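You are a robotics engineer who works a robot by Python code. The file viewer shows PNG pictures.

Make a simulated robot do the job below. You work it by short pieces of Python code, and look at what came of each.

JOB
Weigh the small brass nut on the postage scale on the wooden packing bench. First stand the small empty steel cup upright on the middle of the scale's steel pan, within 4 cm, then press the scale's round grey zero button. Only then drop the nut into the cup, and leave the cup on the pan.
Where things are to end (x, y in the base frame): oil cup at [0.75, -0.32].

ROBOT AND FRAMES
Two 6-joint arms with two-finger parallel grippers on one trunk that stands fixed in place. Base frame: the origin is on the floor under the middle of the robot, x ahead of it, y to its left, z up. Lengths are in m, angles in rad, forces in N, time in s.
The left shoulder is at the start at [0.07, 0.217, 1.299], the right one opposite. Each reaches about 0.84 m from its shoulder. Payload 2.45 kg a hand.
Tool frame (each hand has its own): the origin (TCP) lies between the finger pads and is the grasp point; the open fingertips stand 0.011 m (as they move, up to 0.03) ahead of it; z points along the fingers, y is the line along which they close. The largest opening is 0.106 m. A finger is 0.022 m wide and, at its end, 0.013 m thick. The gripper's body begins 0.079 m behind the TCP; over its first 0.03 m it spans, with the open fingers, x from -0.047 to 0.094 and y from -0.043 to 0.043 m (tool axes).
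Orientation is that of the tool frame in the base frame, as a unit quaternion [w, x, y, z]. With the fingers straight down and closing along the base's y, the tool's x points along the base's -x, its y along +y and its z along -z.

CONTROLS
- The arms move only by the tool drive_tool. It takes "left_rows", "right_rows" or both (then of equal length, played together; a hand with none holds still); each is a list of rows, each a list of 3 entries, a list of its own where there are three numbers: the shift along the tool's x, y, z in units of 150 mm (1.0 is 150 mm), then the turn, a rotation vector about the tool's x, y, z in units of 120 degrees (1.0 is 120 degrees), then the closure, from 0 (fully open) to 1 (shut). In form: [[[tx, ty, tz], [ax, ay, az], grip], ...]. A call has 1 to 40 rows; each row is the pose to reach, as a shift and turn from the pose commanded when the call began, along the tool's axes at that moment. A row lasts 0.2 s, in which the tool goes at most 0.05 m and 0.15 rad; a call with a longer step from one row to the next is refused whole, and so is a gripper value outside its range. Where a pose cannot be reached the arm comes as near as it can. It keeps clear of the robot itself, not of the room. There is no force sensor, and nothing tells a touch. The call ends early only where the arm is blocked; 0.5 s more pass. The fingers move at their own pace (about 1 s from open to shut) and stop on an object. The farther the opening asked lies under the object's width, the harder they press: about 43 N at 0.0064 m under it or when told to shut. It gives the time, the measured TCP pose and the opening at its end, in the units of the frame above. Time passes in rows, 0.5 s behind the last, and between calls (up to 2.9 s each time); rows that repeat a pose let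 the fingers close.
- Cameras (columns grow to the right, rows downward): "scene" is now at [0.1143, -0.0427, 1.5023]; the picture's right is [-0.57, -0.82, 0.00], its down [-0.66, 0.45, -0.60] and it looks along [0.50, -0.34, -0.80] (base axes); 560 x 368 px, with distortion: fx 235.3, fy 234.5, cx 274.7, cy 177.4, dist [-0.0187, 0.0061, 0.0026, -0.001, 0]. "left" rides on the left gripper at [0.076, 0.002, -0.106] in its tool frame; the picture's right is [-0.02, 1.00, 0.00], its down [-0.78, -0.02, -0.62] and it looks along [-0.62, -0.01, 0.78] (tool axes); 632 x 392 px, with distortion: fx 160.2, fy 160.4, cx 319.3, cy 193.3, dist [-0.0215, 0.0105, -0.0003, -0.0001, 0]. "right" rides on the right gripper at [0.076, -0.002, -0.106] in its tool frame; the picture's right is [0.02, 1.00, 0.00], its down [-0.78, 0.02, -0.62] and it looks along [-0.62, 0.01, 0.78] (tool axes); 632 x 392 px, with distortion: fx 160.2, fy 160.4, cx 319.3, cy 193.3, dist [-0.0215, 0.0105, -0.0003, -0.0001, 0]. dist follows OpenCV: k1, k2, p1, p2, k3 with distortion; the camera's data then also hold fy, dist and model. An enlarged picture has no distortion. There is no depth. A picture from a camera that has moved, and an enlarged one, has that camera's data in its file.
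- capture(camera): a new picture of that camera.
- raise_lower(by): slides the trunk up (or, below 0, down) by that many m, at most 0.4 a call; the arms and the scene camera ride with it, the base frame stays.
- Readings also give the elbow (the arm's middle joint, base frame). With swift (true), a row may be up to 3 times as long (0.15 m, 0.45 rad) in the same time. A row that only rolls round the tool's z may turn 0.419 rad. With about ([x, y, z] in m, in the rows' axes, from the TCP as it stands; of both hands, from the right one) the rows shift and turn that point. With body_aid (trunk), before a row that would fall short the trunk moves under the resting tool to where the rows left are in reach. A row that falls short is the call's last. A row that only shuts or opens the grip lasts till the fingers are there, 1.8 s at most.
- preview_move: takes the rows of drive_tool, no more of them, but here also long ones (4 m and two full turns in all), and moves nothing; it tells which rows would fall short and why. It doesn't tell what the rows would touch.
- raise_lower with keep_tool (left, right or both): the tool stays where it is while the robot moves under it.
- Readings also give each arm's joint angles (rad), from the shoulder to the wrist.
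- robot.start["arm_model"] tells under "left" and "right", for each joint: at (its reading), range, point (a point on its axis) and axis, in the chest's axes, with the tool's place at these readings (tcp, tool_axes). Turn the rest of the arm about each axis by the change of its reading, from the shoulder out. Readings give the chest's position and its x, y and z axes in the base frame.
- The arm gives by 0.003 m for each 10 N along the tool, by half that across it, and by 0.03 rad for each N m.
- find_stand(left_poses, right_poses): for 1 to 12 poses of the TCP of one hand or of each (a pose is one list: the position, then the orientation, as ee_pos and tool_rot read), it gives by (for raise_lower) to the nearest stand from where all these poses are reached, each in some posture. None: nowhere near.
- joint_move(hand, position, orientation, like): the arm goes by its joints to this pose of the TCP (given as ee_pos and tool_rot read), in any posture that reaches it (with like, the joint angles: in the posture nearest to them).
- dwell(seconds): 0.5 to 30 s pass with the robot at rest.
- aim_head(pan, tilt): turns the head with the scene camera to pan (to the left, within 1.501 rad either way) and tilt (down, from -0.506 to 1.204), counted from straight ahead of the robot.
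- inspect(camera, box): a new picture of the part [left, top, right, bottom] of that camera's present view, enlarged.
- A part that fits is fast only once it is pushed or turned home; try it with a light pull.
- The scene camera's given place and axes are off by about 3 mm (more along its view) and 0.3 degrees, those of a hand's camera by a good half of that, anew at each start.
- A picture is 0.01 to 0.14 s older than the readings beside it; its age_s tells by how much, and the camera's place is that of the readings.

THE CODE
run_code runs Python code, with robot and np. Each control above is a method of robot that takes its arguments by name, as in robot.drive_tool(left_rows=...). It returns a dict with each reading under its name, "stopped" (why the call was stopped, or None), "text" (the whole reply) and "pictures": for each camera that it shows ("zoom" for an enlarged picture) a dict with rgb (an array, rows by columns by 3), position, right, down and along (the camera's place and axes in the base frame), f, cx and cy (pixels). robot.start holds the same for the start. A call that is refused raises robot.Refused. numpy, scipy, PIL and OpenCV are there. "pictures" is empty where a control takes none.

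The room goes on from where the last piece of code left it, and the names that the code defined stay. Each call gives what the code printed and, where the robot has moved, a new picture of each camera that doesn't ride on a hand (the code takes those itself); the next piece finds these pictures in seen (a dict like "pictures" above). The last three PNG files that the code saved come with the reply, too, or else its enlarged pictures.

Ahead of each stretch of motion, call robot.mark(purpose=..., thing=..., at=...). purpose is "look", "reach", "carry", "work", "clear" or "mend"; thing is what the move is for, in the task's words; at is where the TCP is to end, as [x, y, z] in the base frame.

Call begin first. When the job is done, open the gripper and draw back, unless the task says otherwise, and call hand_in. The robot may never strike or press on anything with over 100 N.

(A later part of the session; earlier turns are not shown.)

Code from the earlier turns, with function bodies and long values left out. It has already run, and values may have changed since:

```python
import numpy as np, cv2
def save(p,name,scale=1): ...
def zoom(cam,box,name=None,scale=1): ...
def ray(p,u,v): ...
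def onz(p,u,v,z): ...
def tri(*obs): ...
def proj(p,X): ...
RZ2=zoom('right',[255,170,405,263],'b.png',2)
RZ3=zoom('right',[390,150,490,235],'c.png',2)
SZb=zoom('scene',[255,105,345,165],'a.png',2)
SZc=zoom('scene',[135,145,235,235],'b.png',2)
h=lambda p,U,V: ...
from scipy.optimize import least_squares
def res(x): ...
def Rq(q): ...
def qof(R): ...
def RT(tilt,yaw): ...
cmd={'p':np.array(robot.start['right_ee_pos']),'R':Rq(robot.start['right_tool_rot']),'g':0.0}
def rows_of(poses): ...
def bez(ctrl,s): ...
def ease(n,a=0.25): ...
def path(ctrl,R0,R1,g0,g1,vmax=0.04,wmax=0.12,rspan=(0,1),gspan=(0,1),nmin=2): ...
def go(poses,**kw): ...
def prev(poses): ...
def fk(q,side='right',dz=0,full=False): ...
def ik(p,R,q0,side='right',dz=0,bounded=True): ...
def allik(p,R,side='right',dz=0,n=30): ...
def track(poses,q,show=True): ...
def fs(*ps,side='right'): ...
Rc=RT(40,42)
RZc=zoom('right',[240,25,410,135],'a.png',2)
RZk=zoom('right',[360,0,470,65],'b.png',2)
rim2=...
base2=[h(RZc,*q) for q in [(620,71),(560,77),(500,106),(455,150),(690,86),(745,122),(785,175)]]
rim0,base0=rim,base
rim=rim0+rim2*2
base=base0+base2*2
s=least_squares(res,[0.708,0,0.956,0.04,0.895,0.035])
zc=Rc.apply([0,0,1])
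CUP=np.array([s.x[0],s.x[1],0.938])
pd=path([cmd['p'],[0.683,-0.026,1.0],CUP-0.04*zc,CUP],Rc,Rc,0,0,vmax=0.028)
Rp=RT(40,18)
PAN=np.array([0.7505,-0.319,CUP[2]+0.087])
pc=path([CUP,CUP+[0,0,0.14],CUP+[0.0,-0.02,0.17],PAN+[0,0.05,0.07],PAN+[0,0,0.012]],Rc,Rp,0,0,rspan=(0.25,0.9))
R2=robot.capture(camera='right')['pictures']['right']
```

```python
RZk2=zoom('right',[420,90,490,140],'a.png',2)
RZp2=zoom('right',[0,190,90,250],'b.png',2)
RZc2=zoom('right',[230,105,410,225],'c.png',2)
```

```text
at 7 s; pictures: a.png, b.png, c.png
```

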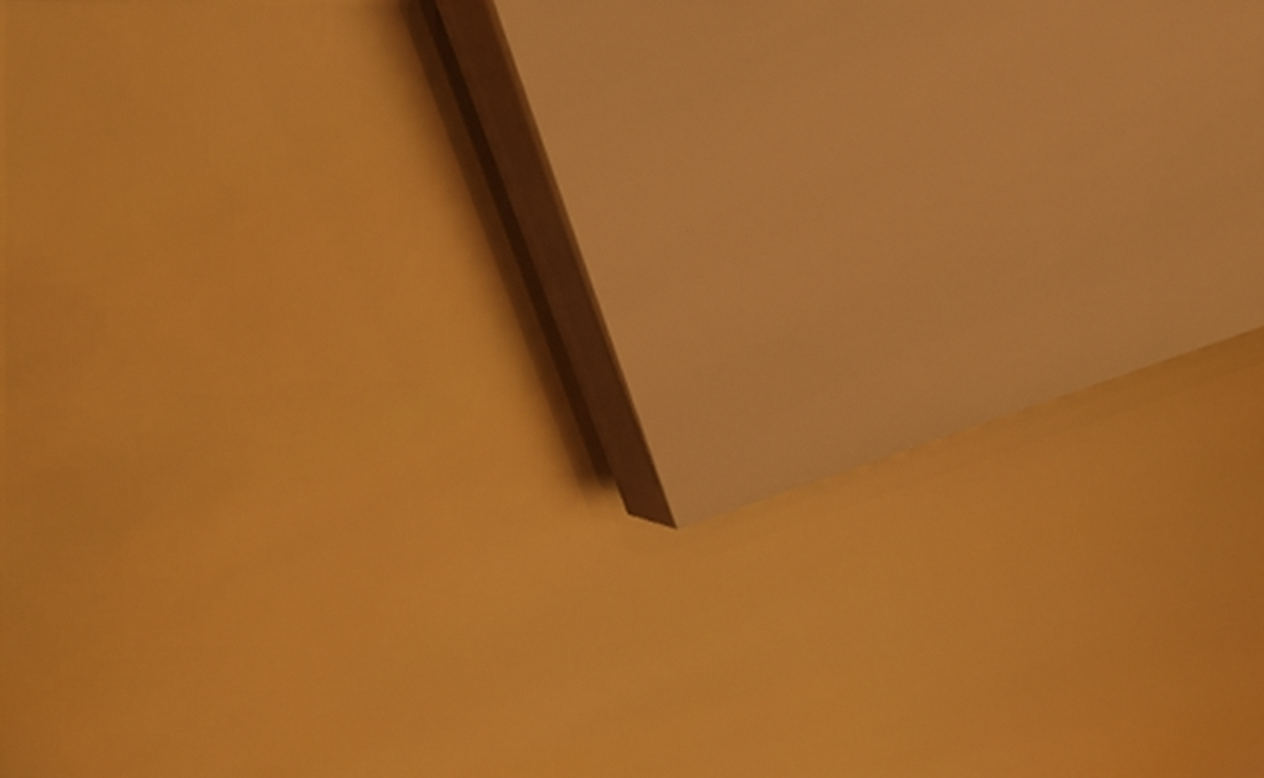

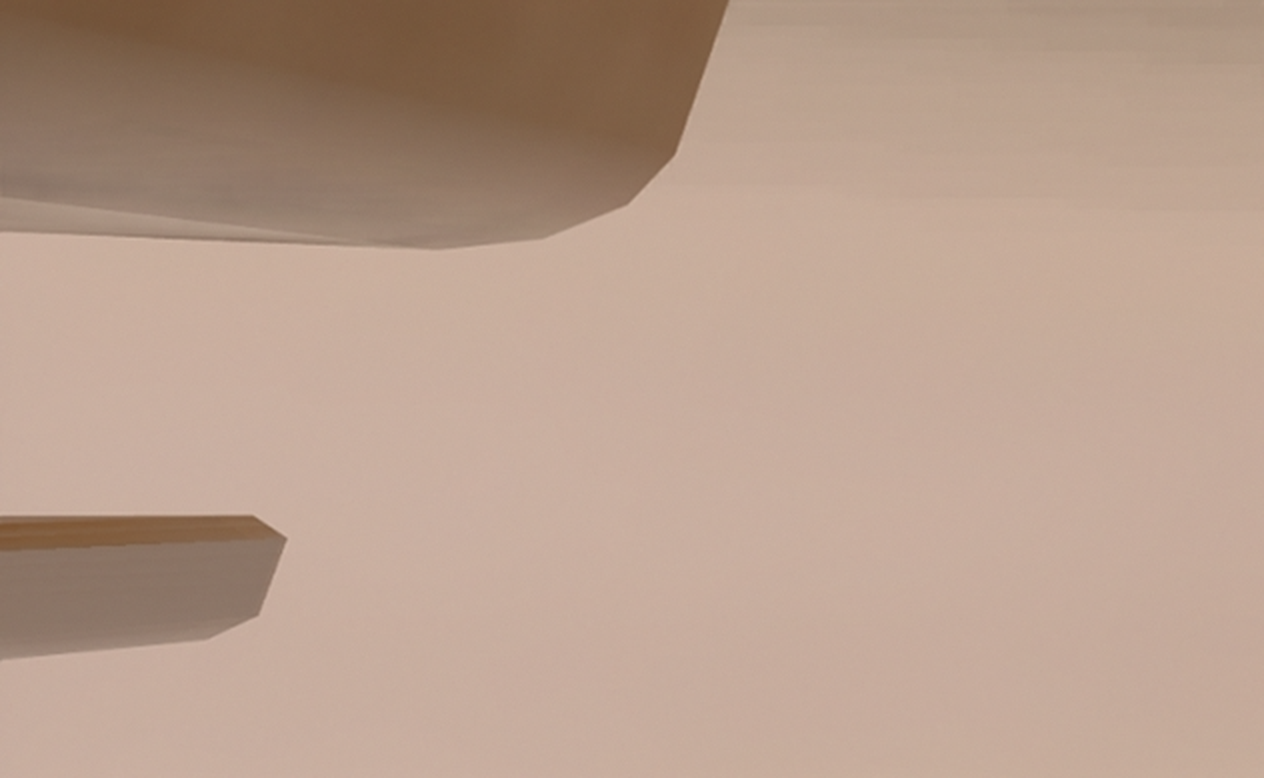

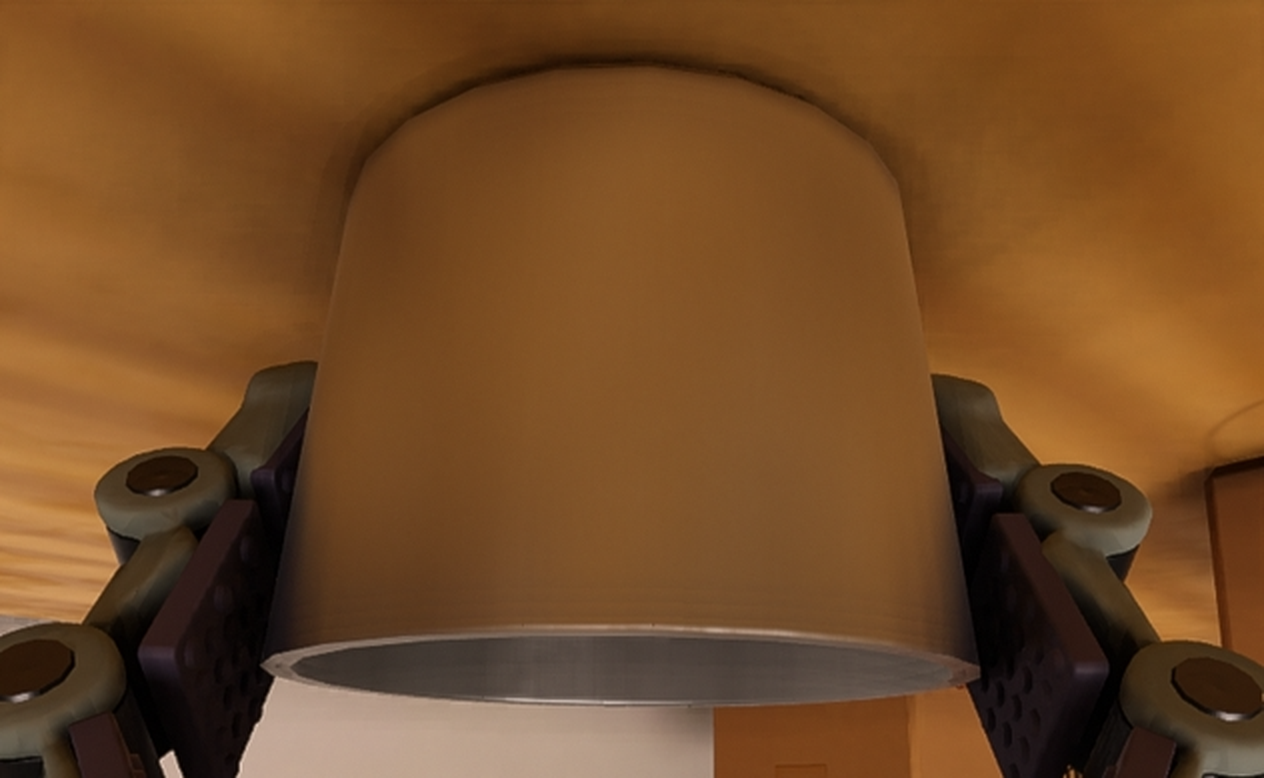

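```python
X,e=tri(h(SZc,312,461),h(RZ3,760,373),h(RZk,552,501),h(RZk2,677,527)); print('card top',X,e, tri(h(RZk,552,501),h(RZk2,677,527)))
def zat(o,xy):
    p,d=ray(*o); t=((np.array(xy)-p[:2])@d[:2])/(d[:2]@d[:2]); return p+t*d
print('card top/bottom/shadow',zat(h(RZk2,677,527),X[:2]),zat(h(RZk2,627,512),X[:2]),zat(h(RZk2,590,495),X[:2]))
print('pan corner',zat(h(RZp2,215,637),[0.890,-0.1795]))
b3=[h(RZc2,*q) for q in [(365,162),(410,120),(470,89),(560,69),(650,66),(740,77),(815,105),(870,146),(896,183)]]
for z in (0.893,0.895,0.897,0.899):
    pts=np.array([onz(*o,z)[:2] for o in b3]); s2=least_squares(lambda x:np.linalg.norm(pts-x[:2],axis=1)-x[2],[0.71,0,0.035]); print(z,s2.x,np.std(s2.fun))
robot.mark(purpose='carry',thing='small empty steel cup',at=[float(x) for x in PAN])
pc=path([CUP,CUP+[0,0,0.14],CUP+[0.0,-0.02,0.17],PAN+[0,0.05,0.08],PAN+[0,0,0.015]],Rc,Rp,0.36,0.36,rspan=(0.25,0.9),vmax=0.036)
r=go(pc)
R3=robot.capture(camera='right')['pictures']['right']; save(R3,'a.png',2)
RZc3=zoom('right',[230,105,410,225],'b.png',2)
zoom('scene',[170,50,370,180],'c.png',2)
```

```text
card top [0.6217 0.0453 0.8997] [0.001, 0.0022, 0.0005, 0.0016] (array([0.6213, 0.044 , 0.9021]), [0.0003, 0.0003])
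card top/bottom/shadow [0.6217 0.0453 0.9015] [0.6232 0.0452 0.9   ] [0.6243 0.0451 0.8986]
pan corner [ 0.8902 -0.1788  0.9836]
0.893 [0.7173 0.0044 0.0391] 0.00012284504540886081
0.895 [0.7147 0.0019 0.0381] 0.00011968707509811607
0.897 [ 0.712  -0.0005  0.0371] 0.00011652910477086705
0.899 [ 0.7094 -0.0029  0.0361] 0.0001133711344519523
t: 11.9
left_ee_pos: [0.4035, 0.3363, 1.2004]
left_tool_rot: [0.0, 0.0, 1.0, -0.001]
left_grip_width: 0.1061
left_joint angles: [-0.005, 2.363, 0.0, 2.065, 2.297, -1.22, 0.361]
left_elbow: [0.1017, 0.4236, 1.5131]
right_ee_pos: [0.7492, -0.3189, 1.0392]
right_tool_rot: [0.339, -0.146, 0.928, 0.051]
right_grip_width: 0.082
right_joint angles: [0.852, 0.302, 0.0, 1.025, 0.522, -1.258, -0.475]
right_elbow: [0.3013, -0.3058, 1.1344]
right joints allow a turn about the tool's z of: [3.491, -2.443]
trunk travel left (down, up): [-0.771, 0.169]
chest position: [0.0047, -0.0008, 1.2994]
chest axes: [[1.0, 0.0, -0.0032], [0.0, 1.0, -0.0002], [0.0032, 0.0002, 1.0]]
head pan, tilt: [-0.6, 0.922]
cmd [ 0.7505 -0.319   1.04  ] err [-0.0013  0.0001 -0.0008] rot err [-0.0036 -0.0029 -0.0036]
at 12 s; pictures: scene, a.png, b.png, c.png
```

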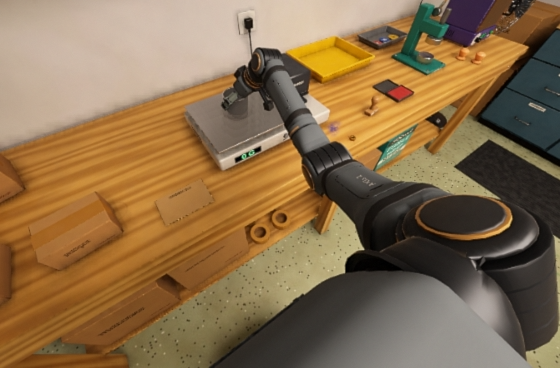

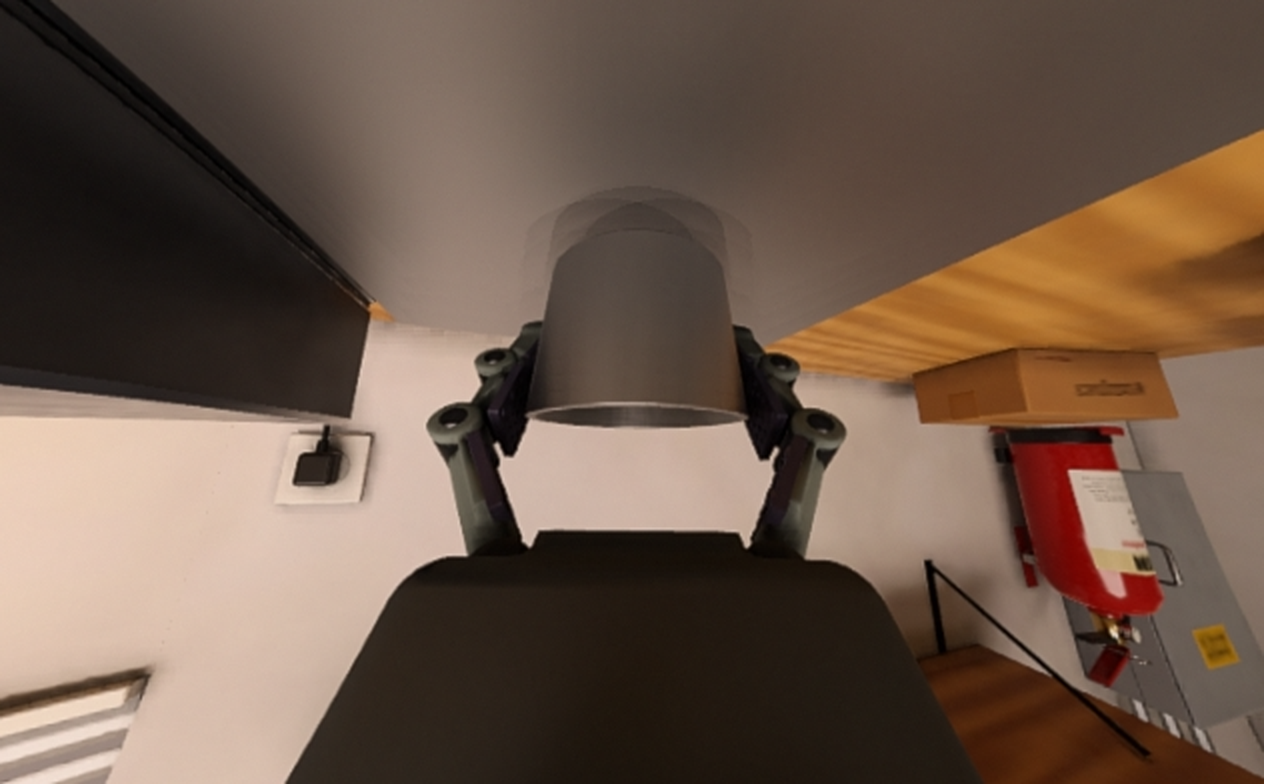

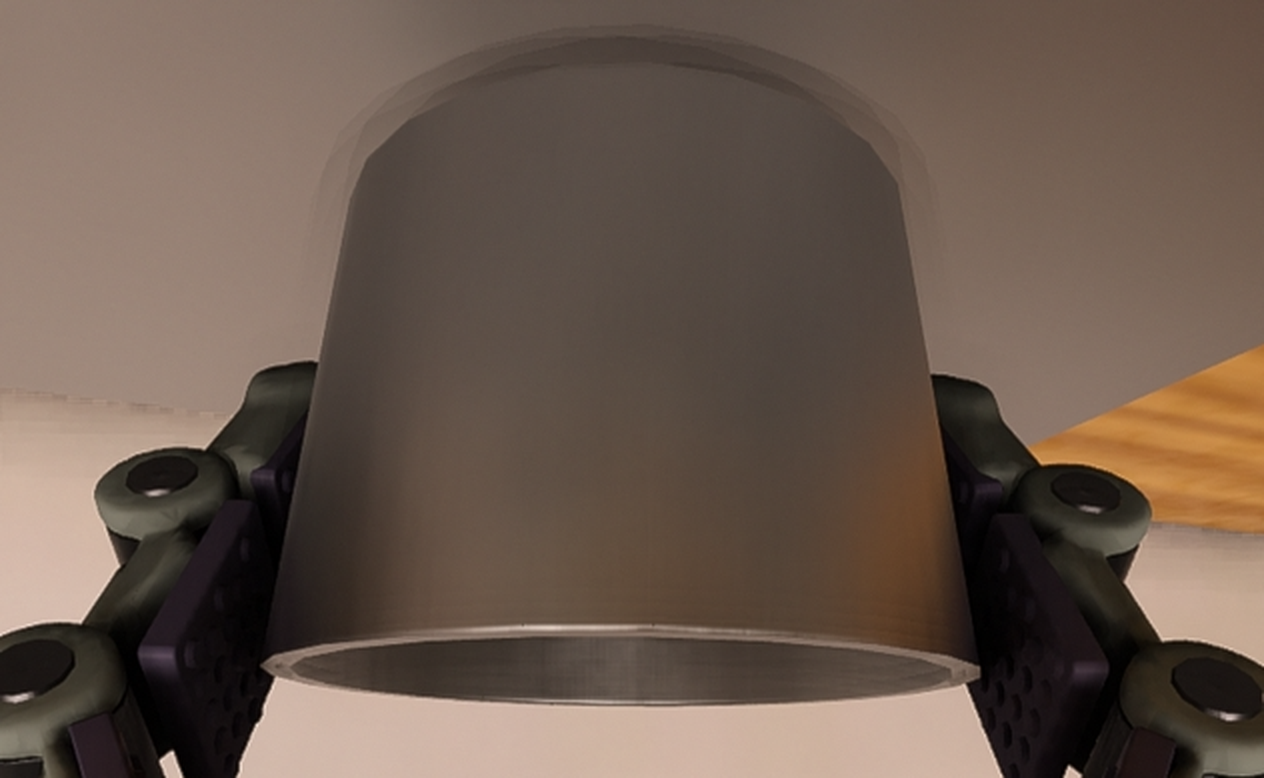

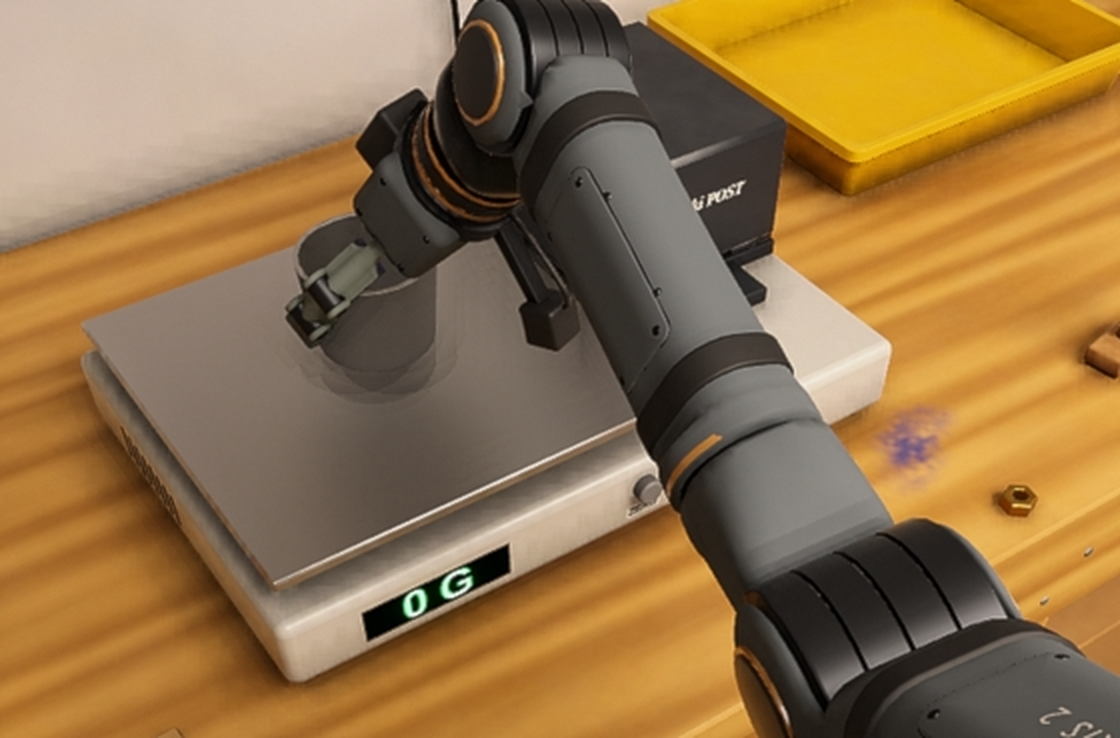

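```python
PAN=np.array([0.7505,-0.319,1.0238])
robot.mark(purpose='carry',thing='small empty steel cup',at=[float(x) for x in PAN])
r=go([(PAN+[0,0,dz],Rp,0.36) for dz in (0.011,0.006,0.002,0)])
zoom('right',[230,105,410,225],'b.png',1)
zoom('scene',[170,50,370,180],'c.png',2)
```

```text
t: 13.0
left_ee_pos: [0.4034, 0.3362, 1.2005]
left_tool_rot: [0.0, 0.0, 1.0, -0.001]
left_grip_width: 0.1061
left_joint angles: [-0.005, 2.363, 0.0, 2.065, 2.297, -1.22, 0.361]
left_elbow: [0.1017, 0.4236, 1.5131]
right_ee_pos: [0.7504, -0.319, 1.0245]
right_tool_rot: [0.339, -0.148, 0.928, 0.053]
right_grip_width: 0.082
right_joint angles: [0.836, 0.297, 0.0, 1.002, 0.525, -1.223, -0.489]
right_elbow: [0.3007, -0.305, 1.1295]
right joints allow a turn about the tool's z of: [3.491, -2.443]
trunk travel left (down, up): [-0.771, 0.169]
chest position: [0.0046, -0.0009, 1.2994]
chest axes: [[1.0, 0.0, -0.0031], [0.0, 1.0, -0.0002], [0.0031, 0.0002, 1.0]]
head pan, tilt: [-0.6, 0.922]
cmd [ 0.7505 -0.319   1.0238] err [-0.0001  0.      0.0007] rot err [-0.0012 -0.0025  0.0014]
at 13 s; pictures: scene, b.png, c.png
```

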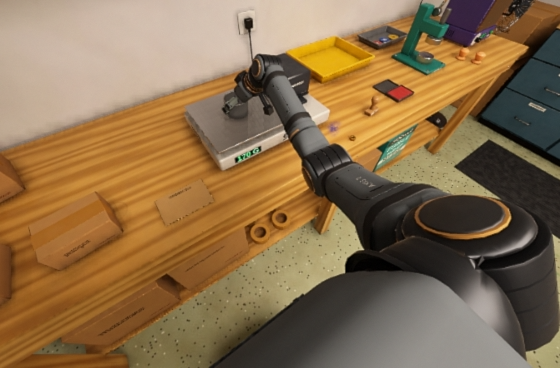

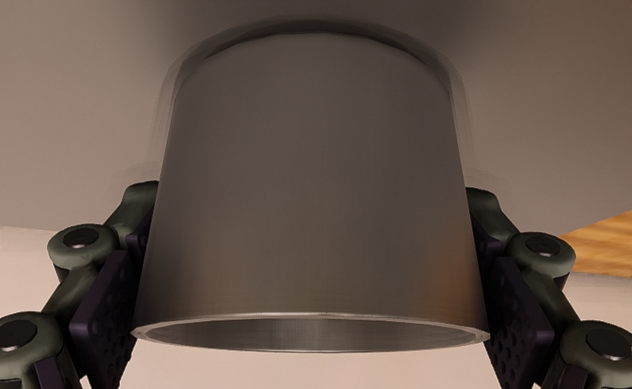

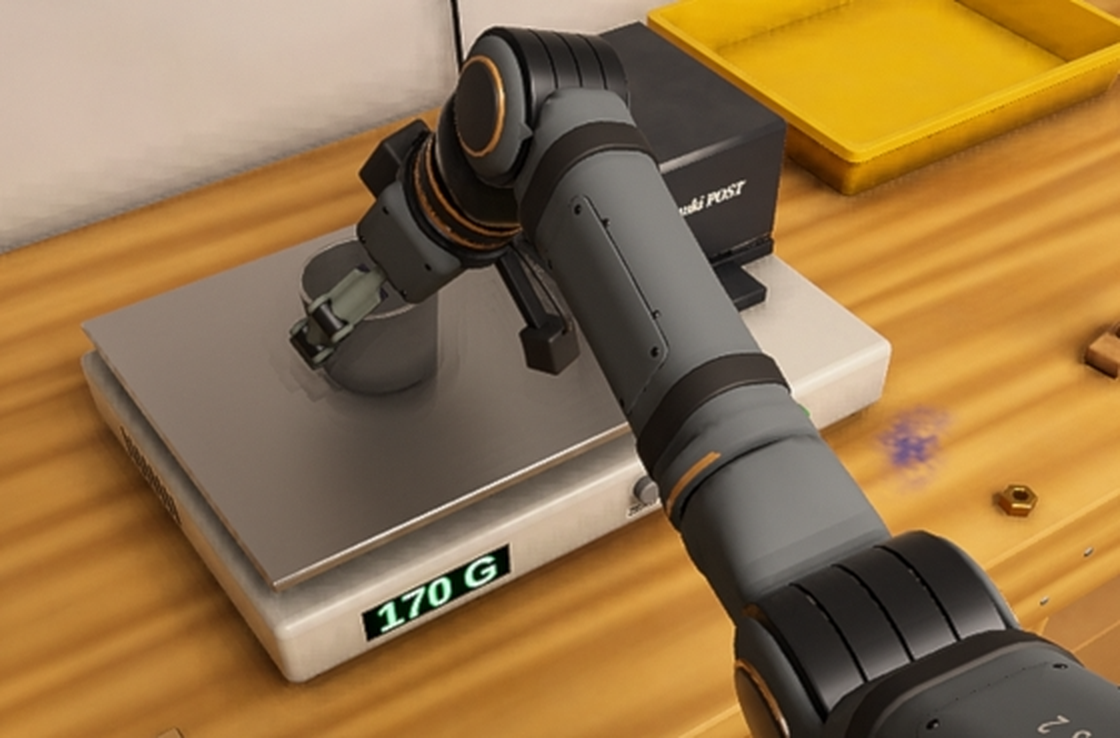

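```python
zp=Rp.apply([0,0,1]); Rb=RT(45,0)
back=PAN-0.075*zp
PB=np.array([0.548,-0.4216,0.952])
pb1=[(PAN,Rp,0.0)]+[(PAN-d*zp,Rp,0.0) for d in (0.008,0.028,0.055)]
b0=PAN-0.055*zp
pb2=path([b0,b0-0.055*zp,[0.57,-0.39,1.07],[0.535,-0.4216,1.0],PB],Rp,Rb,0,1.0,rspan=(0.1,0.9),gspan=(0.15,0.8),vmax=0.034)
# keep the speed up across the joint of the two parts
pb2=pb2[1:]
qn=np.array(r['right_joint angles'])
track(pb1+pb2,qn)
for p,R,g in pb2: print(np.round(p+R.apply([-0.011,0,0.03]),3),np.round(p+R.apply([0.011,0,0.03]),3),np.round(p+R.apply([0.1,0,-0.085]),3),round(g,2))
prev(pb1+pb2+[(PB+[0.025,0,0],Rb,1)])
```

```text
[ 0.75  -0.319  1.024] [ 0.86  0.29  0.    0.95  0.52 -1.21 -0.5 ] 0.0
[ 0.746 -0.321  1.03 ] [ 0.85  0.3   0.    1.    0.53 -1.24 -0.49] 0.0
[ 0.733 -0.325  1.045] [ 0.81  0.33  0.    1.1   0.55 -1.3  -0.46] 0.0
[ 0.717 -0.33   1.066] [ 0.78  0.37  0.    1.22  0.58 -1.37 -0.41] 0.0
[ 0.696 -0.338  1.079] [ 0.72  0.42  0.    1.34  0.63 -1.43 -0.37] 0.0
[ 0.67  -0.349  1.082] [ 0.62  0.5   0.    1.48  0.68 -1.43 -0.28] 0.0
[ 0.641 -0.362  1.076] [ 0.49  0.6   0.    1.62  0.75 -1.39 -0.17] 0.0
[ 0.615 -0.375  1.065] [ 0.35  0.72  0.    1.73  0.81 -1.31 -0.06] 0.0
[ 0.591 -0.388  1.049] [ 0.2   0.86  0.    1.81  0.87 -1.18  0.06] 0.0
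[ 0.57  -0.4    1.029] [ 0.04  1.    0.    1.86  0.89 -1.02  0.19] 0.0
[ 0.554 -0.411  1.004] [-0.1   1.09  0.    1.88  0.86 -0.87  0.31] 0.0
[ 0.546 -0.419  0.978] [-0.16  1.06  0.    1.87  0.78 -0.81  0.36] 0.0
[ 0.546 -0.421  0.959] [-0.16  0.99  0.    1.83  0.76 -0.8   0.3 ] 0.0
[ 0.548 -0.422  0.952] [-0.14  0.96  0.    1.81  0.75 -0.8   0.27] 0.0
[ 0.722 -0.329  1.063] [ 0.706 -0.334  1.049] [ 0.571 -0.378  1.08 ] 0.0
[ 0.697 -0.341  1.066] [ 0.681 -0.346  1.052] [ 0.543 -0.384  1.081] 0.08
[ 0.669 -0.355  1.061] [ 0.653 -0.359  1.047] [ 0.514 -0.391  1.074] 0.27
[ 0.643 -0.37   1.05 ] [ 0.627 -0.373  1.036] [ 0.486 -0.398  1.061] 0.45
[ 0.619 -0.384  1.035] [ 0.603 -0.386  1.02 ] [ 0.461 -0.405  1.044] 0.63
[ 0.598 -0.398  1.015] [ 0.582 -0.399  1.   ] [ 0.439 -0.411  1.022] 0.81
[ 0.583 -0.41   0.99 ] [ 0.567 -0.411  0.975] [ 0.423 -0.416  0.995] 0.99
[ 0.575 -0.419  0.964] [ 0.56  -0.419  0.949] [ 0.415 -0.419  0.967] 1.0
[ 0.575 -0.421  0.946] [ 0.56  -0.421  0.93 ] [ 0.416 -0.421  0.949] 1.0
[ 0.577 -0.422  0.939] [ 0.561 -0.422  0.923] [ 0.417 -0.422  0.941] 1.0
every row is in reach
at 13 s; pictures: scene
```

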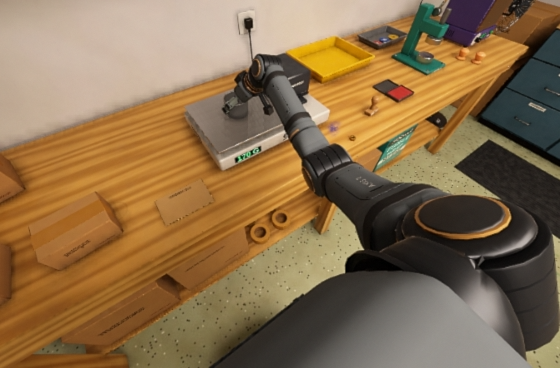

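```python
b0=PAN-0.07*zp
robot.mark(purpose='clear',thing='small empty steel cup',at=[float(x) for x in b0])
r=go([(PAN,Rp,0.0)]+[(PAN-d*zp,Rp,0.0) for d in (0.008,0.028,0.053,0.07)])
assert r['stopped'] is None and r['right_grip_width']>0.1
zoom('scene',[170,50,370,180],'c.png',1)
pb2=path([b0,b0-0.04*zp,[0.57,-0.39,1.07],[0.535,-0.4216,1.0],PB],Rp,Rb,0,1.0,rspan=(0.05,0.9),gspan=(0.08,0.7),vmax=0.034)
robot.mark(purpose='reach',thing='round grey zero button',at=[float(x) for x in PB])
r=go(pb2)
R4=robot.capture(camera='right')['pictures']['right']; save(R4,'a.png',2)
zoom('scene',[210,70,360,180],'b.png',2)
```

```text
t: 15.1
left_ee_pos: [0.4036, 0.3363, 1.2004]
left_tool_rot: [0.0, 0.0, 1.0, -0.001]
left_grip_width: 0.1061
left_joint angles: [-0.007, 2.365, 0.0, 2.063, 2.299, -1.22, 0.36]
left_elbow: [0.1016, 0.4253, 1.5117]
right_ee_pos: [0.7092, -0.3323, 1.0788]
right_tool_rot: [0.339, -0.145, 0.928, 0.052]
right_grip_width: 0.1053
right_joint angles: [0.742, 0.394, 0.0, 1.307, 0.599, -1.414, -0.377]
right_elbow: [0.2758, -0.3306, 1.1179]
right joints allow a turn about the tool's z of: [3.316, -2.618]
trunk travel left (down, up): [-0.771, 0.169]
chest position: [0.0044, -0.0009, 1.2994]
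chest axes: [[1.0, 0.0, -0.003], [0.0, 1.0, -0.0002], [0.003, 0.0002, 1.0]]
head pan, tilt: [-0.6, 0.922]
cmd [ 0.7077 -0.3329  1.0774] err [0.0015 0.0006 0.0014] rot err [-0.0011 -0.0025 -0.0048]
t: 17.7
left_ee_pos: [0.4033, 0.3358, 1.2005]
left_tool_rot: [0.0, 0.0, 1.0, -0.001]
left_grip_width: 0.1061
left_joint angles: [-0.012, 2.37, 0.0, 2.061, 2.302, -1.216, 0.358]
left_elbow: [0.1038, 0.4218, 1.5127]
right_ee_pos: [0.5465, -0.4225, 0.954]
right_tool_rot: [0.382, -0.002, 0.924, 0.003]
right_grip_width: 0.0
right_joint angles: [-0.171, 0.995, 0.0, 1.822, 0.768, -0.773, 0.295]
right_elbow: [0.0746, -0.4669, 1.1336]
right joints allow a turn about the tool's z of: [2.618, -3.316]
trunk travel left (down, up): [-0.771, 0.169]
chest position: [0.0027, -0.0004, 1.2994]
chest axes: [[1.0, -0.0001, -0.0021], [0.0001, 1.0, 0.0002], [0.0021, -0.0002, 1.0]]
head pan, tilt: [-0.6, 0.922]
cmd [ 0.548  -0.4216  0.952 ] err [-0.0015 -0.0009  0.002 ] rot err [0.004  0.0014 0.006 ]
at 18 s; pictures: scene, c.png, a.png, b.png
```

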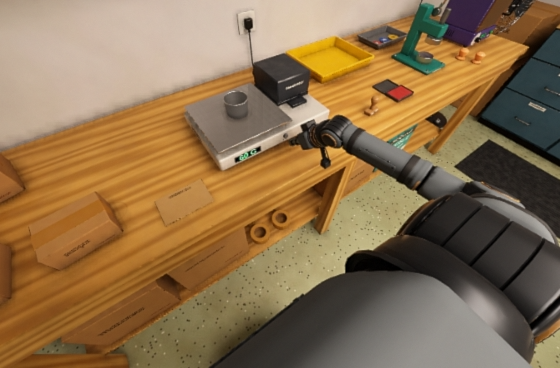

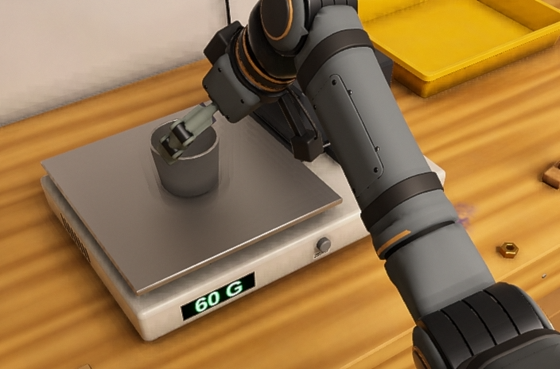

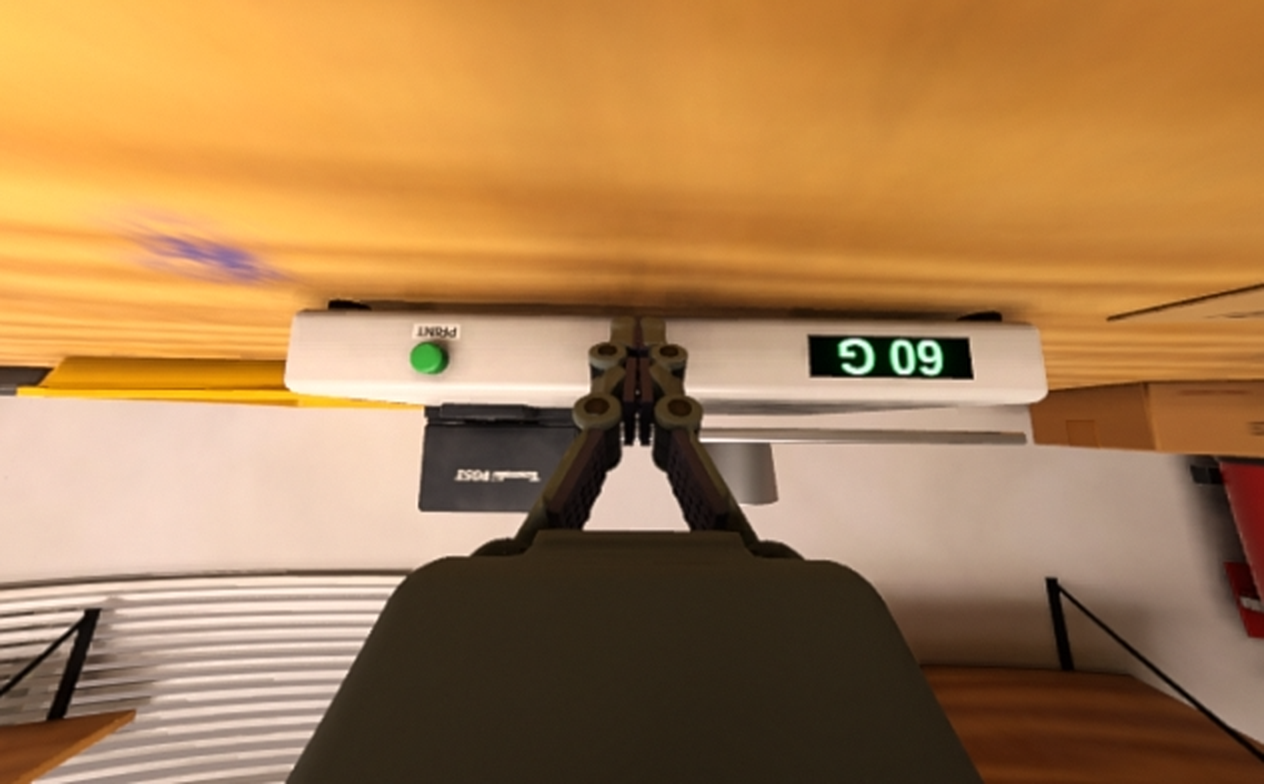

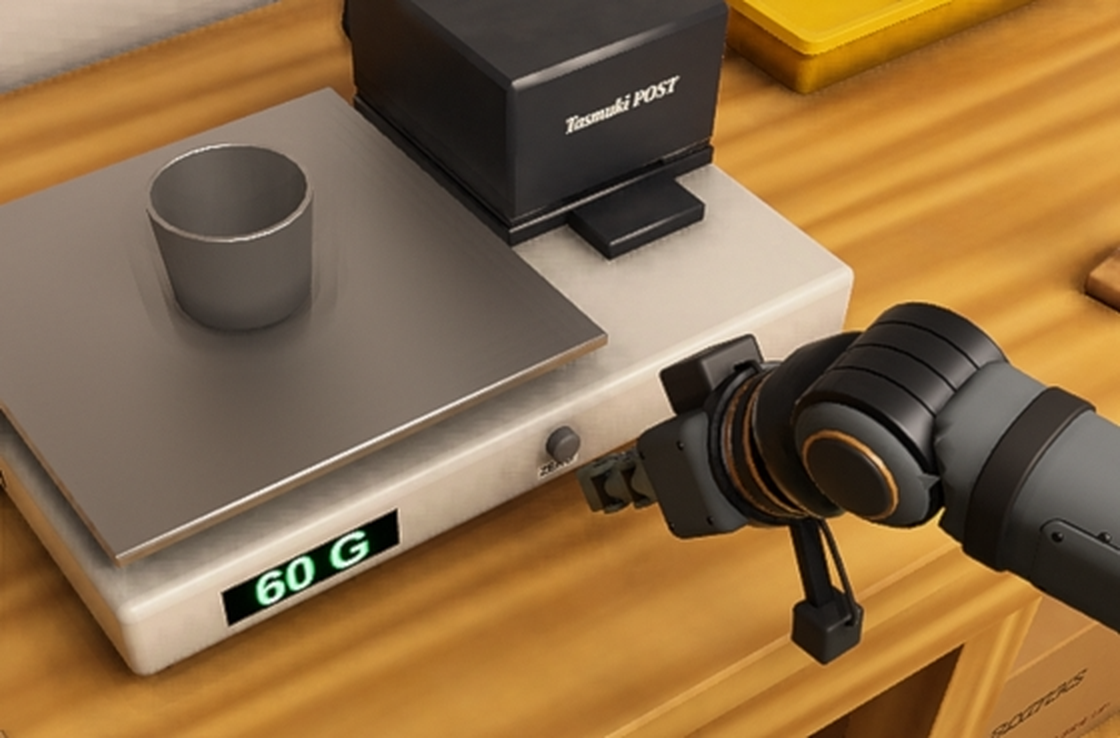

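```python
RZt=zoom('right',[195,145,345,215],'a.png',2)
SZt=zoom('scene',[270,120,320,155],'b.png',2)
L1=robot.capture(camera='left')['pictures']['left']
print(proj(L1,[0.5946,-0.4216,0.937]),proj(L1,r['right_ee_pos']))
LZt=zoom('left',[0,155,90,210],'c.png',2)
```

```text
[ 56.0375 191.5507] [ 21.7776 180.5847]
at 18 s; pictures: a.png, b.png, c.png
```

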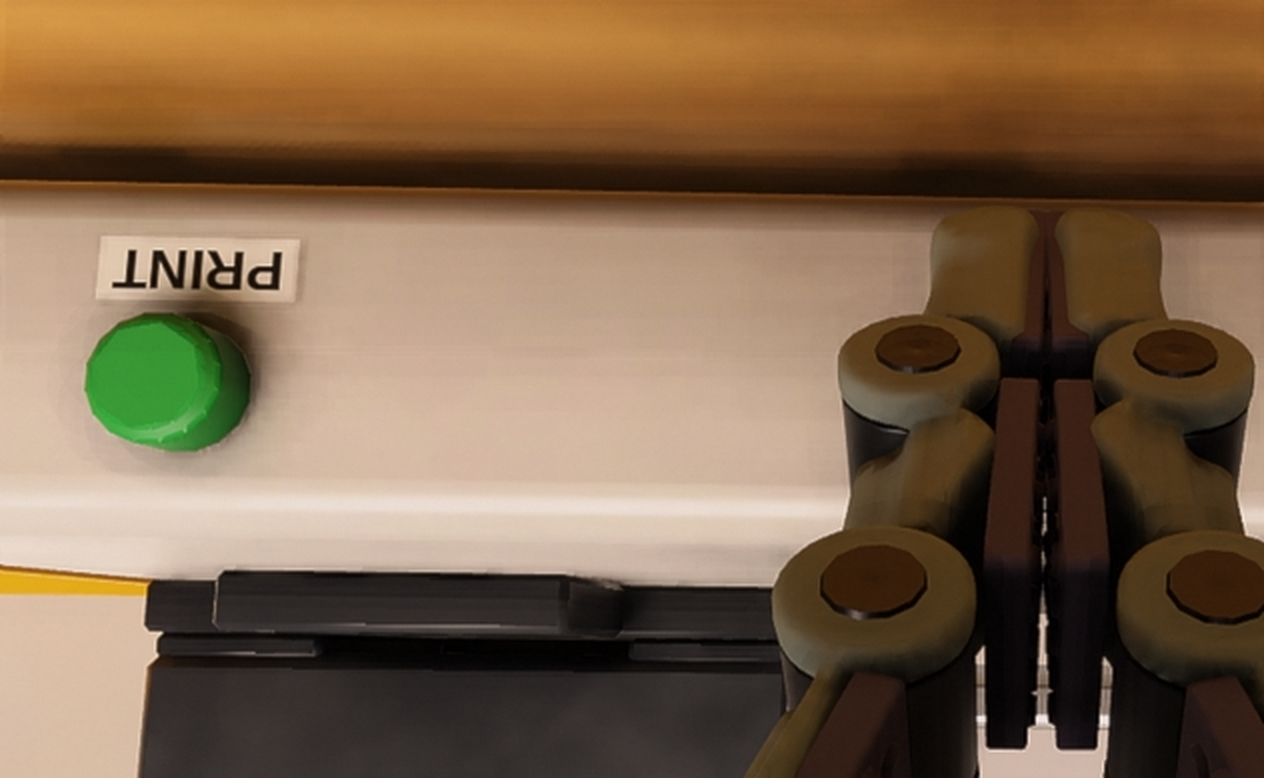

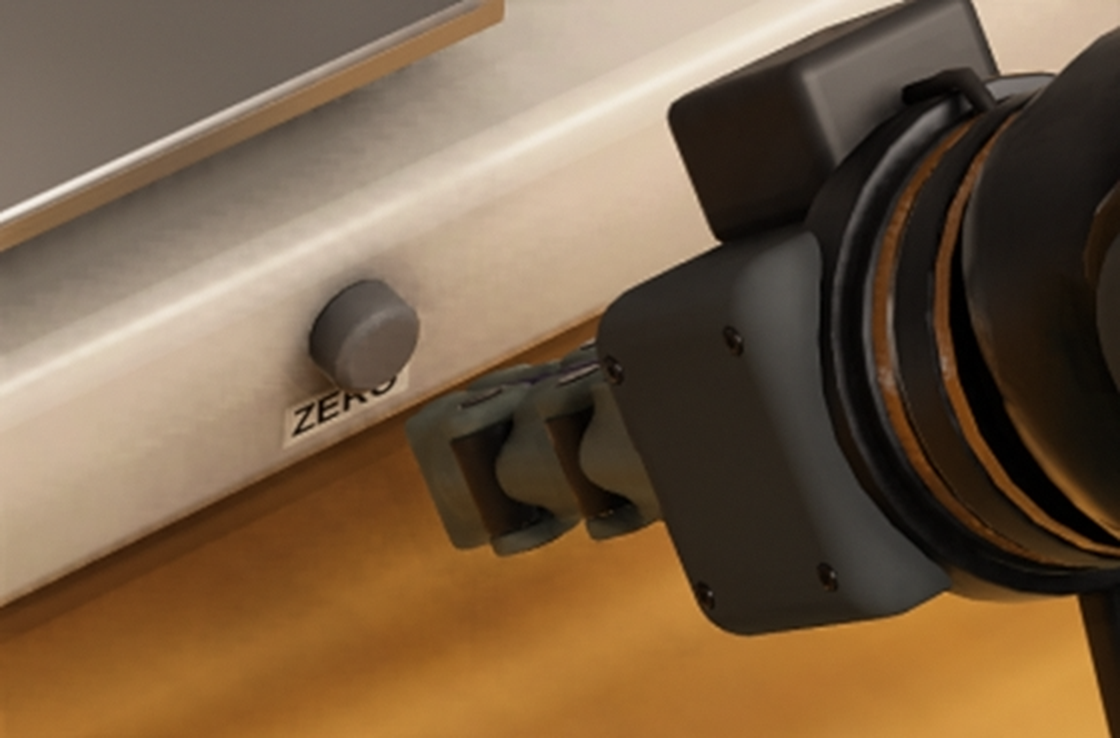

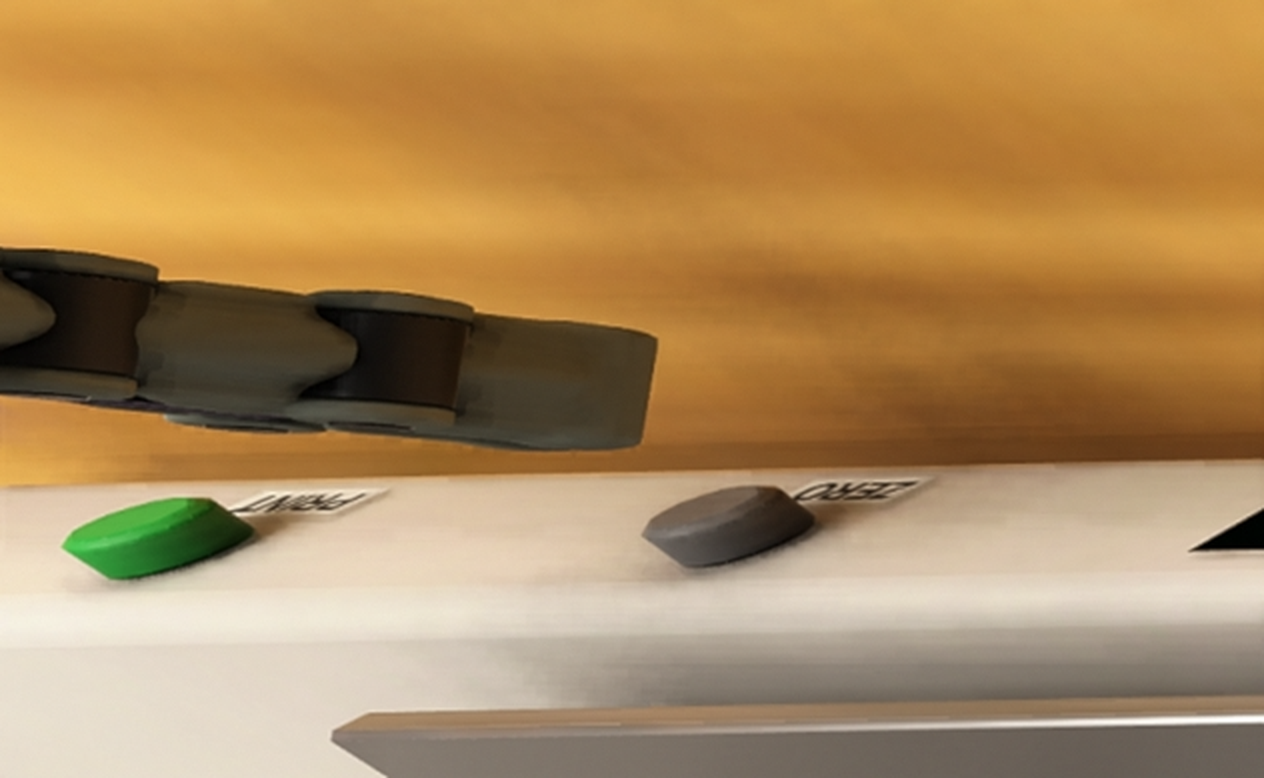

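```python
pm=np.array(r['right_ee_pos']); Rm=Rq(r['right_tool_rot'])
tl=lambda X:Rm.inv().apply(X-pm)
print('green',tri(h(RZt,147,372),h(LZt,137,519),h(RZ2,184,150),h(SZb,714,229)), tri(h(RZt,147,372),h(RZ2,184,150)))
B,e=tri(h(SZt,378,349),h(LZt,713,509)); print('zero',B,e)
T1,e=tri(h(SZt,404,425),h(LZt,639,446)); print('tip top outer',T1,e,tl(T1))
T2,e=tri(h(SZt,456,548),h(LZt,657,336)); print('tip low outer',T2,e,tl(T2))
# fingertip's low edge in the hand camera, in tool axes
o,d=ray(*h(RZt,1045,209)); o=tl(o); d=Rm.inv().apply(d)
for x in (0.008,0.0095,0.011): print(x,o+d*(x-o[0])/d[0])
print('proj of zero in hand zoom',proj(RZt,[0.5946,-0.4216,0.9368])*2)
```

```text
green (array([ 0.5927, -0.5404,  0.9388]), [0.0009, 0.0016, 0.0014, 0.0007]) (array([ 0.5937, -0.5412,  0.9393]), [0.0003, 0.0003])
zero [ 0.5919 -0.4197  0.9379] [0.0004, 0.0004]
tip top outer [ 0.5733 -0.4108  0.941 ] [0.0003, 0.0003] [-0.0098  0.0114  0.0282]
tip low outer [ 0.5576 -0.4108  0.9257] [0.0002, 0.0002] [0.0121 0.0115 0.028 ]
0.008 [ 0.008  -0.0012  0.0325]
0.0095 [ 0.0095 -0.0012  0.0294]
0.011 [ 0.011  -0.0012  0.0264]
proj of zero in hand zoom [1053.5071  367.872 ]
at 18 s; pictures: none, as the robot has not moved
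```

```python
PP=np.array([0.571,-0.421,0.951])
robot.mark(purpose='work',thing='round grey zero button',at=[float(x) for x in PP])
r=go([(np.array([x,-0.421,0.951]),Rb,1.0) for x in (0.554,0.560,0.565,0.5685,0.571)])
zoom('scene',[210,70,360,180],'a.png',2)
zoom('left',[0,155,90,210],'b.png',2)
```

```text
t: 19.1
left_ee_pos: [0.4009, 0.3368, 1.2019]
left_tool_rot: [0.001, 0.0, 1.0, -0.001]
left_grip_width: 0.1061
left_joint angles: [-0.012, 2.37, 0.0, 2.059, 2.304, -1.215, 0.356]
left_elbow: [0.1033, 0.4231, 1.511]
right_ee_pos: [0.5674, -0.422, 0.9509]
right_tool_rot: [0.381, -0.001, 0.925, 0.002]
right_grip_width: 0.0
right_joint angles: [-0.044, 0.859, 0.0, 1.744, 0.744, -0.864, 0.166]
right_elbow: [0.0891, -0.442, 1.1041]
right joints allow a turn about the tool's z of: [2.793, -3.142]
trunk travel left (down, up): [-0.771, 0.169]
chest position: [0.001, -0.001, 1.2995]
chest axes: [[1.0, -0.0003, -0.0006], [0.0003, 1.0, 0.0004], [0.0006, -0.0004, 1.0]]
head pan, tilt: [-0.6, 0.922]
cmd [ 0.571 -0.421  0.951] err [-0.0036 -0.001  -0.0001] rot err [0.0029 0.004  0.0034]
at 19 s; pictures: scene, a.png, b.png
```

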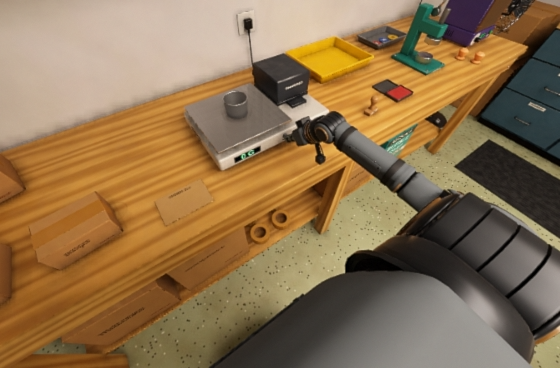

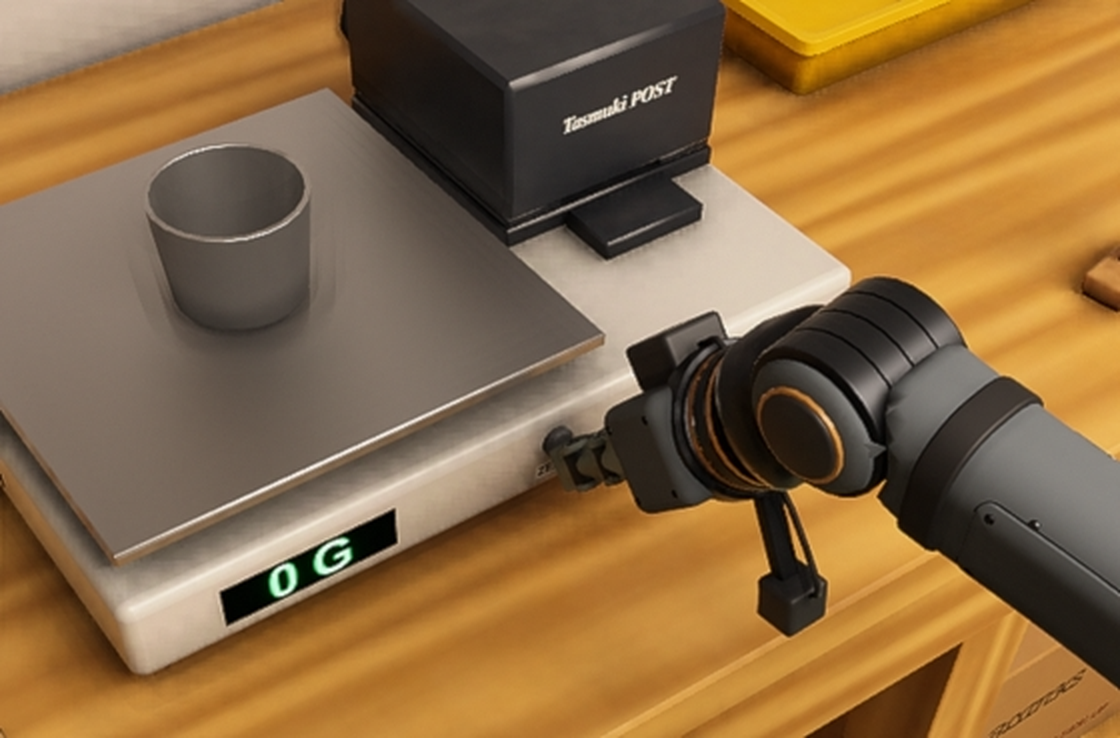

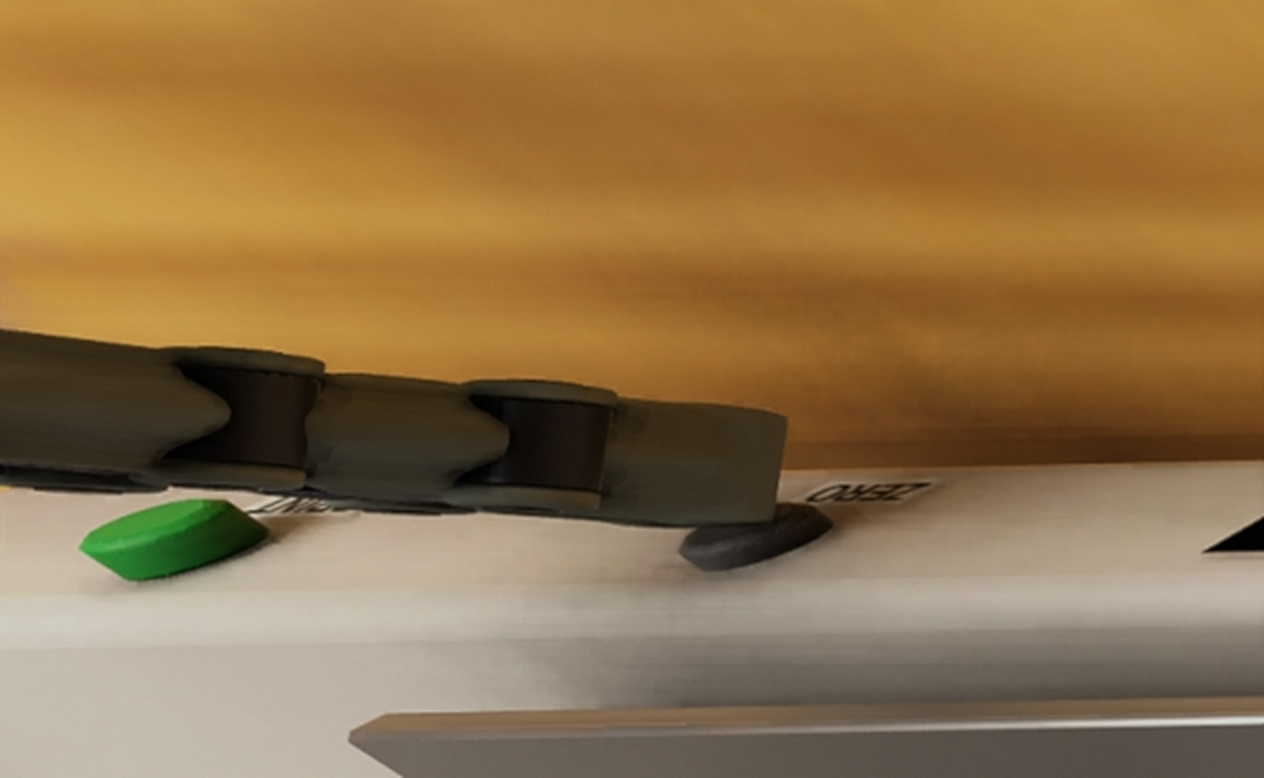

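```python
qn=np.array(r['right_joint angles'])
Rn=RT(14,-12); zn=Rn.apply([0,0,1])
NUT=np.array([0.480,-0.641,0.902])
PN=NUT-0.07*zn
c0=np.array([0.55,-0.421,0.955])
pcl=[(np.array([0.565,-0.421,0.951]),Rb,1.0),(np.array([0.556,-0.421,0.953]),Rb,1.0),(c0,Rb,1.0)]
for rs in [(0,0.6),(0,0.8)]:
    pn=path([c0,[0.535,-0.45,0.965],[0.52,-0.56,0.975],PN],Rb,Rn,1.0,0.55,rspan=rs,gspan=(0.2,0.8),vmax=0.034)
    track(pcl+pn,qn); prev(pcl+pn+[(NUT-0.024*zn,Rn,0.55)])
```

```text
[ 0.565 -0.421  0.951] [-0.05  0.86  0.    1.75  0.73 -0.86  0.18] 0.0
[ 0.556 -0.421  0.953] [-0.1   0.91  0.    1.78  0.75 -0.83  0.23] 0.0
[ 0.55  -0.421  0.955] [-0.13  0.95  0.    1.81  0.75 -0.81  0.27] 0.0
[ 0.547 -0.427  0.957] [-0.13  0.98  0.    1.81  0.78 -0.83  0.28] 0.0
[ 0.542 -0.442  0.96 ] [-0.11  1.03  0.    1.78  0.85 -0.89  0.28] 0.0
[ 0.535 -0.466  0.964] [-0.06  1.07  0.    1.72  0.94 -1.    0.25] 0.0
[ 0.528 -0.493  0.967] [ 0.02  1.06  0.    1.64  0.99 -1.14  0.19] 0.0
[ 0.52  -0.519  0.969] [ 0.12  1.03  0.    1.53  0.99 -1.29  0.13] 0.0
[ 0.511 -0.546  0.97 ] [ 0.24  0.99  0.    1.41  0.95 -1.44  0.06] 0.0
[ 0.5   -0.571  0.971] [ 0.27  1.01  0.    1.33  0.97 -1.46 -0.  ] 0.0
[ 0.488 -0.597  0.971] [ 0.24  1.07  0.    1.27  1.04 -1.42 -0.05] 0.0
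[ 0.476 -0.619  0.971] [ 0.21  1.12  0.    1.23  1.1  -1.38 -0.1 ] 0.0
[ 0.467 -0.632  0.97 ] [ 0.19  1.15  0.    1.2   1.15 -1.36 -0.13] 0.0
[ 0.463 -0.637  0.97 ] [ 0.17  1.17  0.    1.19  1.17 -1.34 -0.15] 0.0
every row is in reach
[ 0.565 -0.421  0.951] [-0.05  0.86  0.    1.75  0.73 -0.86  0.18] 0.0
[ 0.556 -0.421  0.953] [-0.1   0.91  0.    1.78  0.75 -0.83  0.23] 0.0
[ 0.55  -0.421  0.955] [-0.13  0.95  0.    1.81  0.75 -0.81  0.27] 0.0
[ 0.547 -0.428  0.957] [-0.14  0.99  0.    1.81  0.79 -0.82  0.28] 0.0
[ 0.541 -0.446  0.961] [-0.13  1.06  0.    1.78  0.87 -0.85  0.28] 0.0
[ 0.533 -0.474  0.965] [-0.11  1.13  0.    1.72  0.98 -0.92  0.25] 0.0
[ 0.525 -0.503  0.967] [-0.06  1.15  0.    1.64  1.07 -1.01  0.19] 0.0
[ 0.515 -0.532  0.97 ] [ 0.01  1.15  0.    1.54  1.11 -1.13  0.12] 0.0
[ 0.505 -0.561  0.971] [ 0.11  1.12  0.    1.43  1.1  -1.26  0.05] 0.0
[ 0.492 -0.589  0.971] [ 0.21  1.08  0.    1.31  1.06 -1.38 -0.03] 0.0
[ 0.478 -0.615  0.971] [ 0.22  1.11  0.    1.23  1.09 -1.39 -0.09] 0.0
[ 0.468 -0.631  0.97 ] [ 0.19  1.15  0.    1.2   1.14 -1.36 -0.13] 0.0
[ 0.463 -0.637  0.97 ] [ 0.17  1.17  0.    1.19  1.17 -1.34 -0.15] 0.0
every row is in reach
at 19 s; pictures: scene
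```

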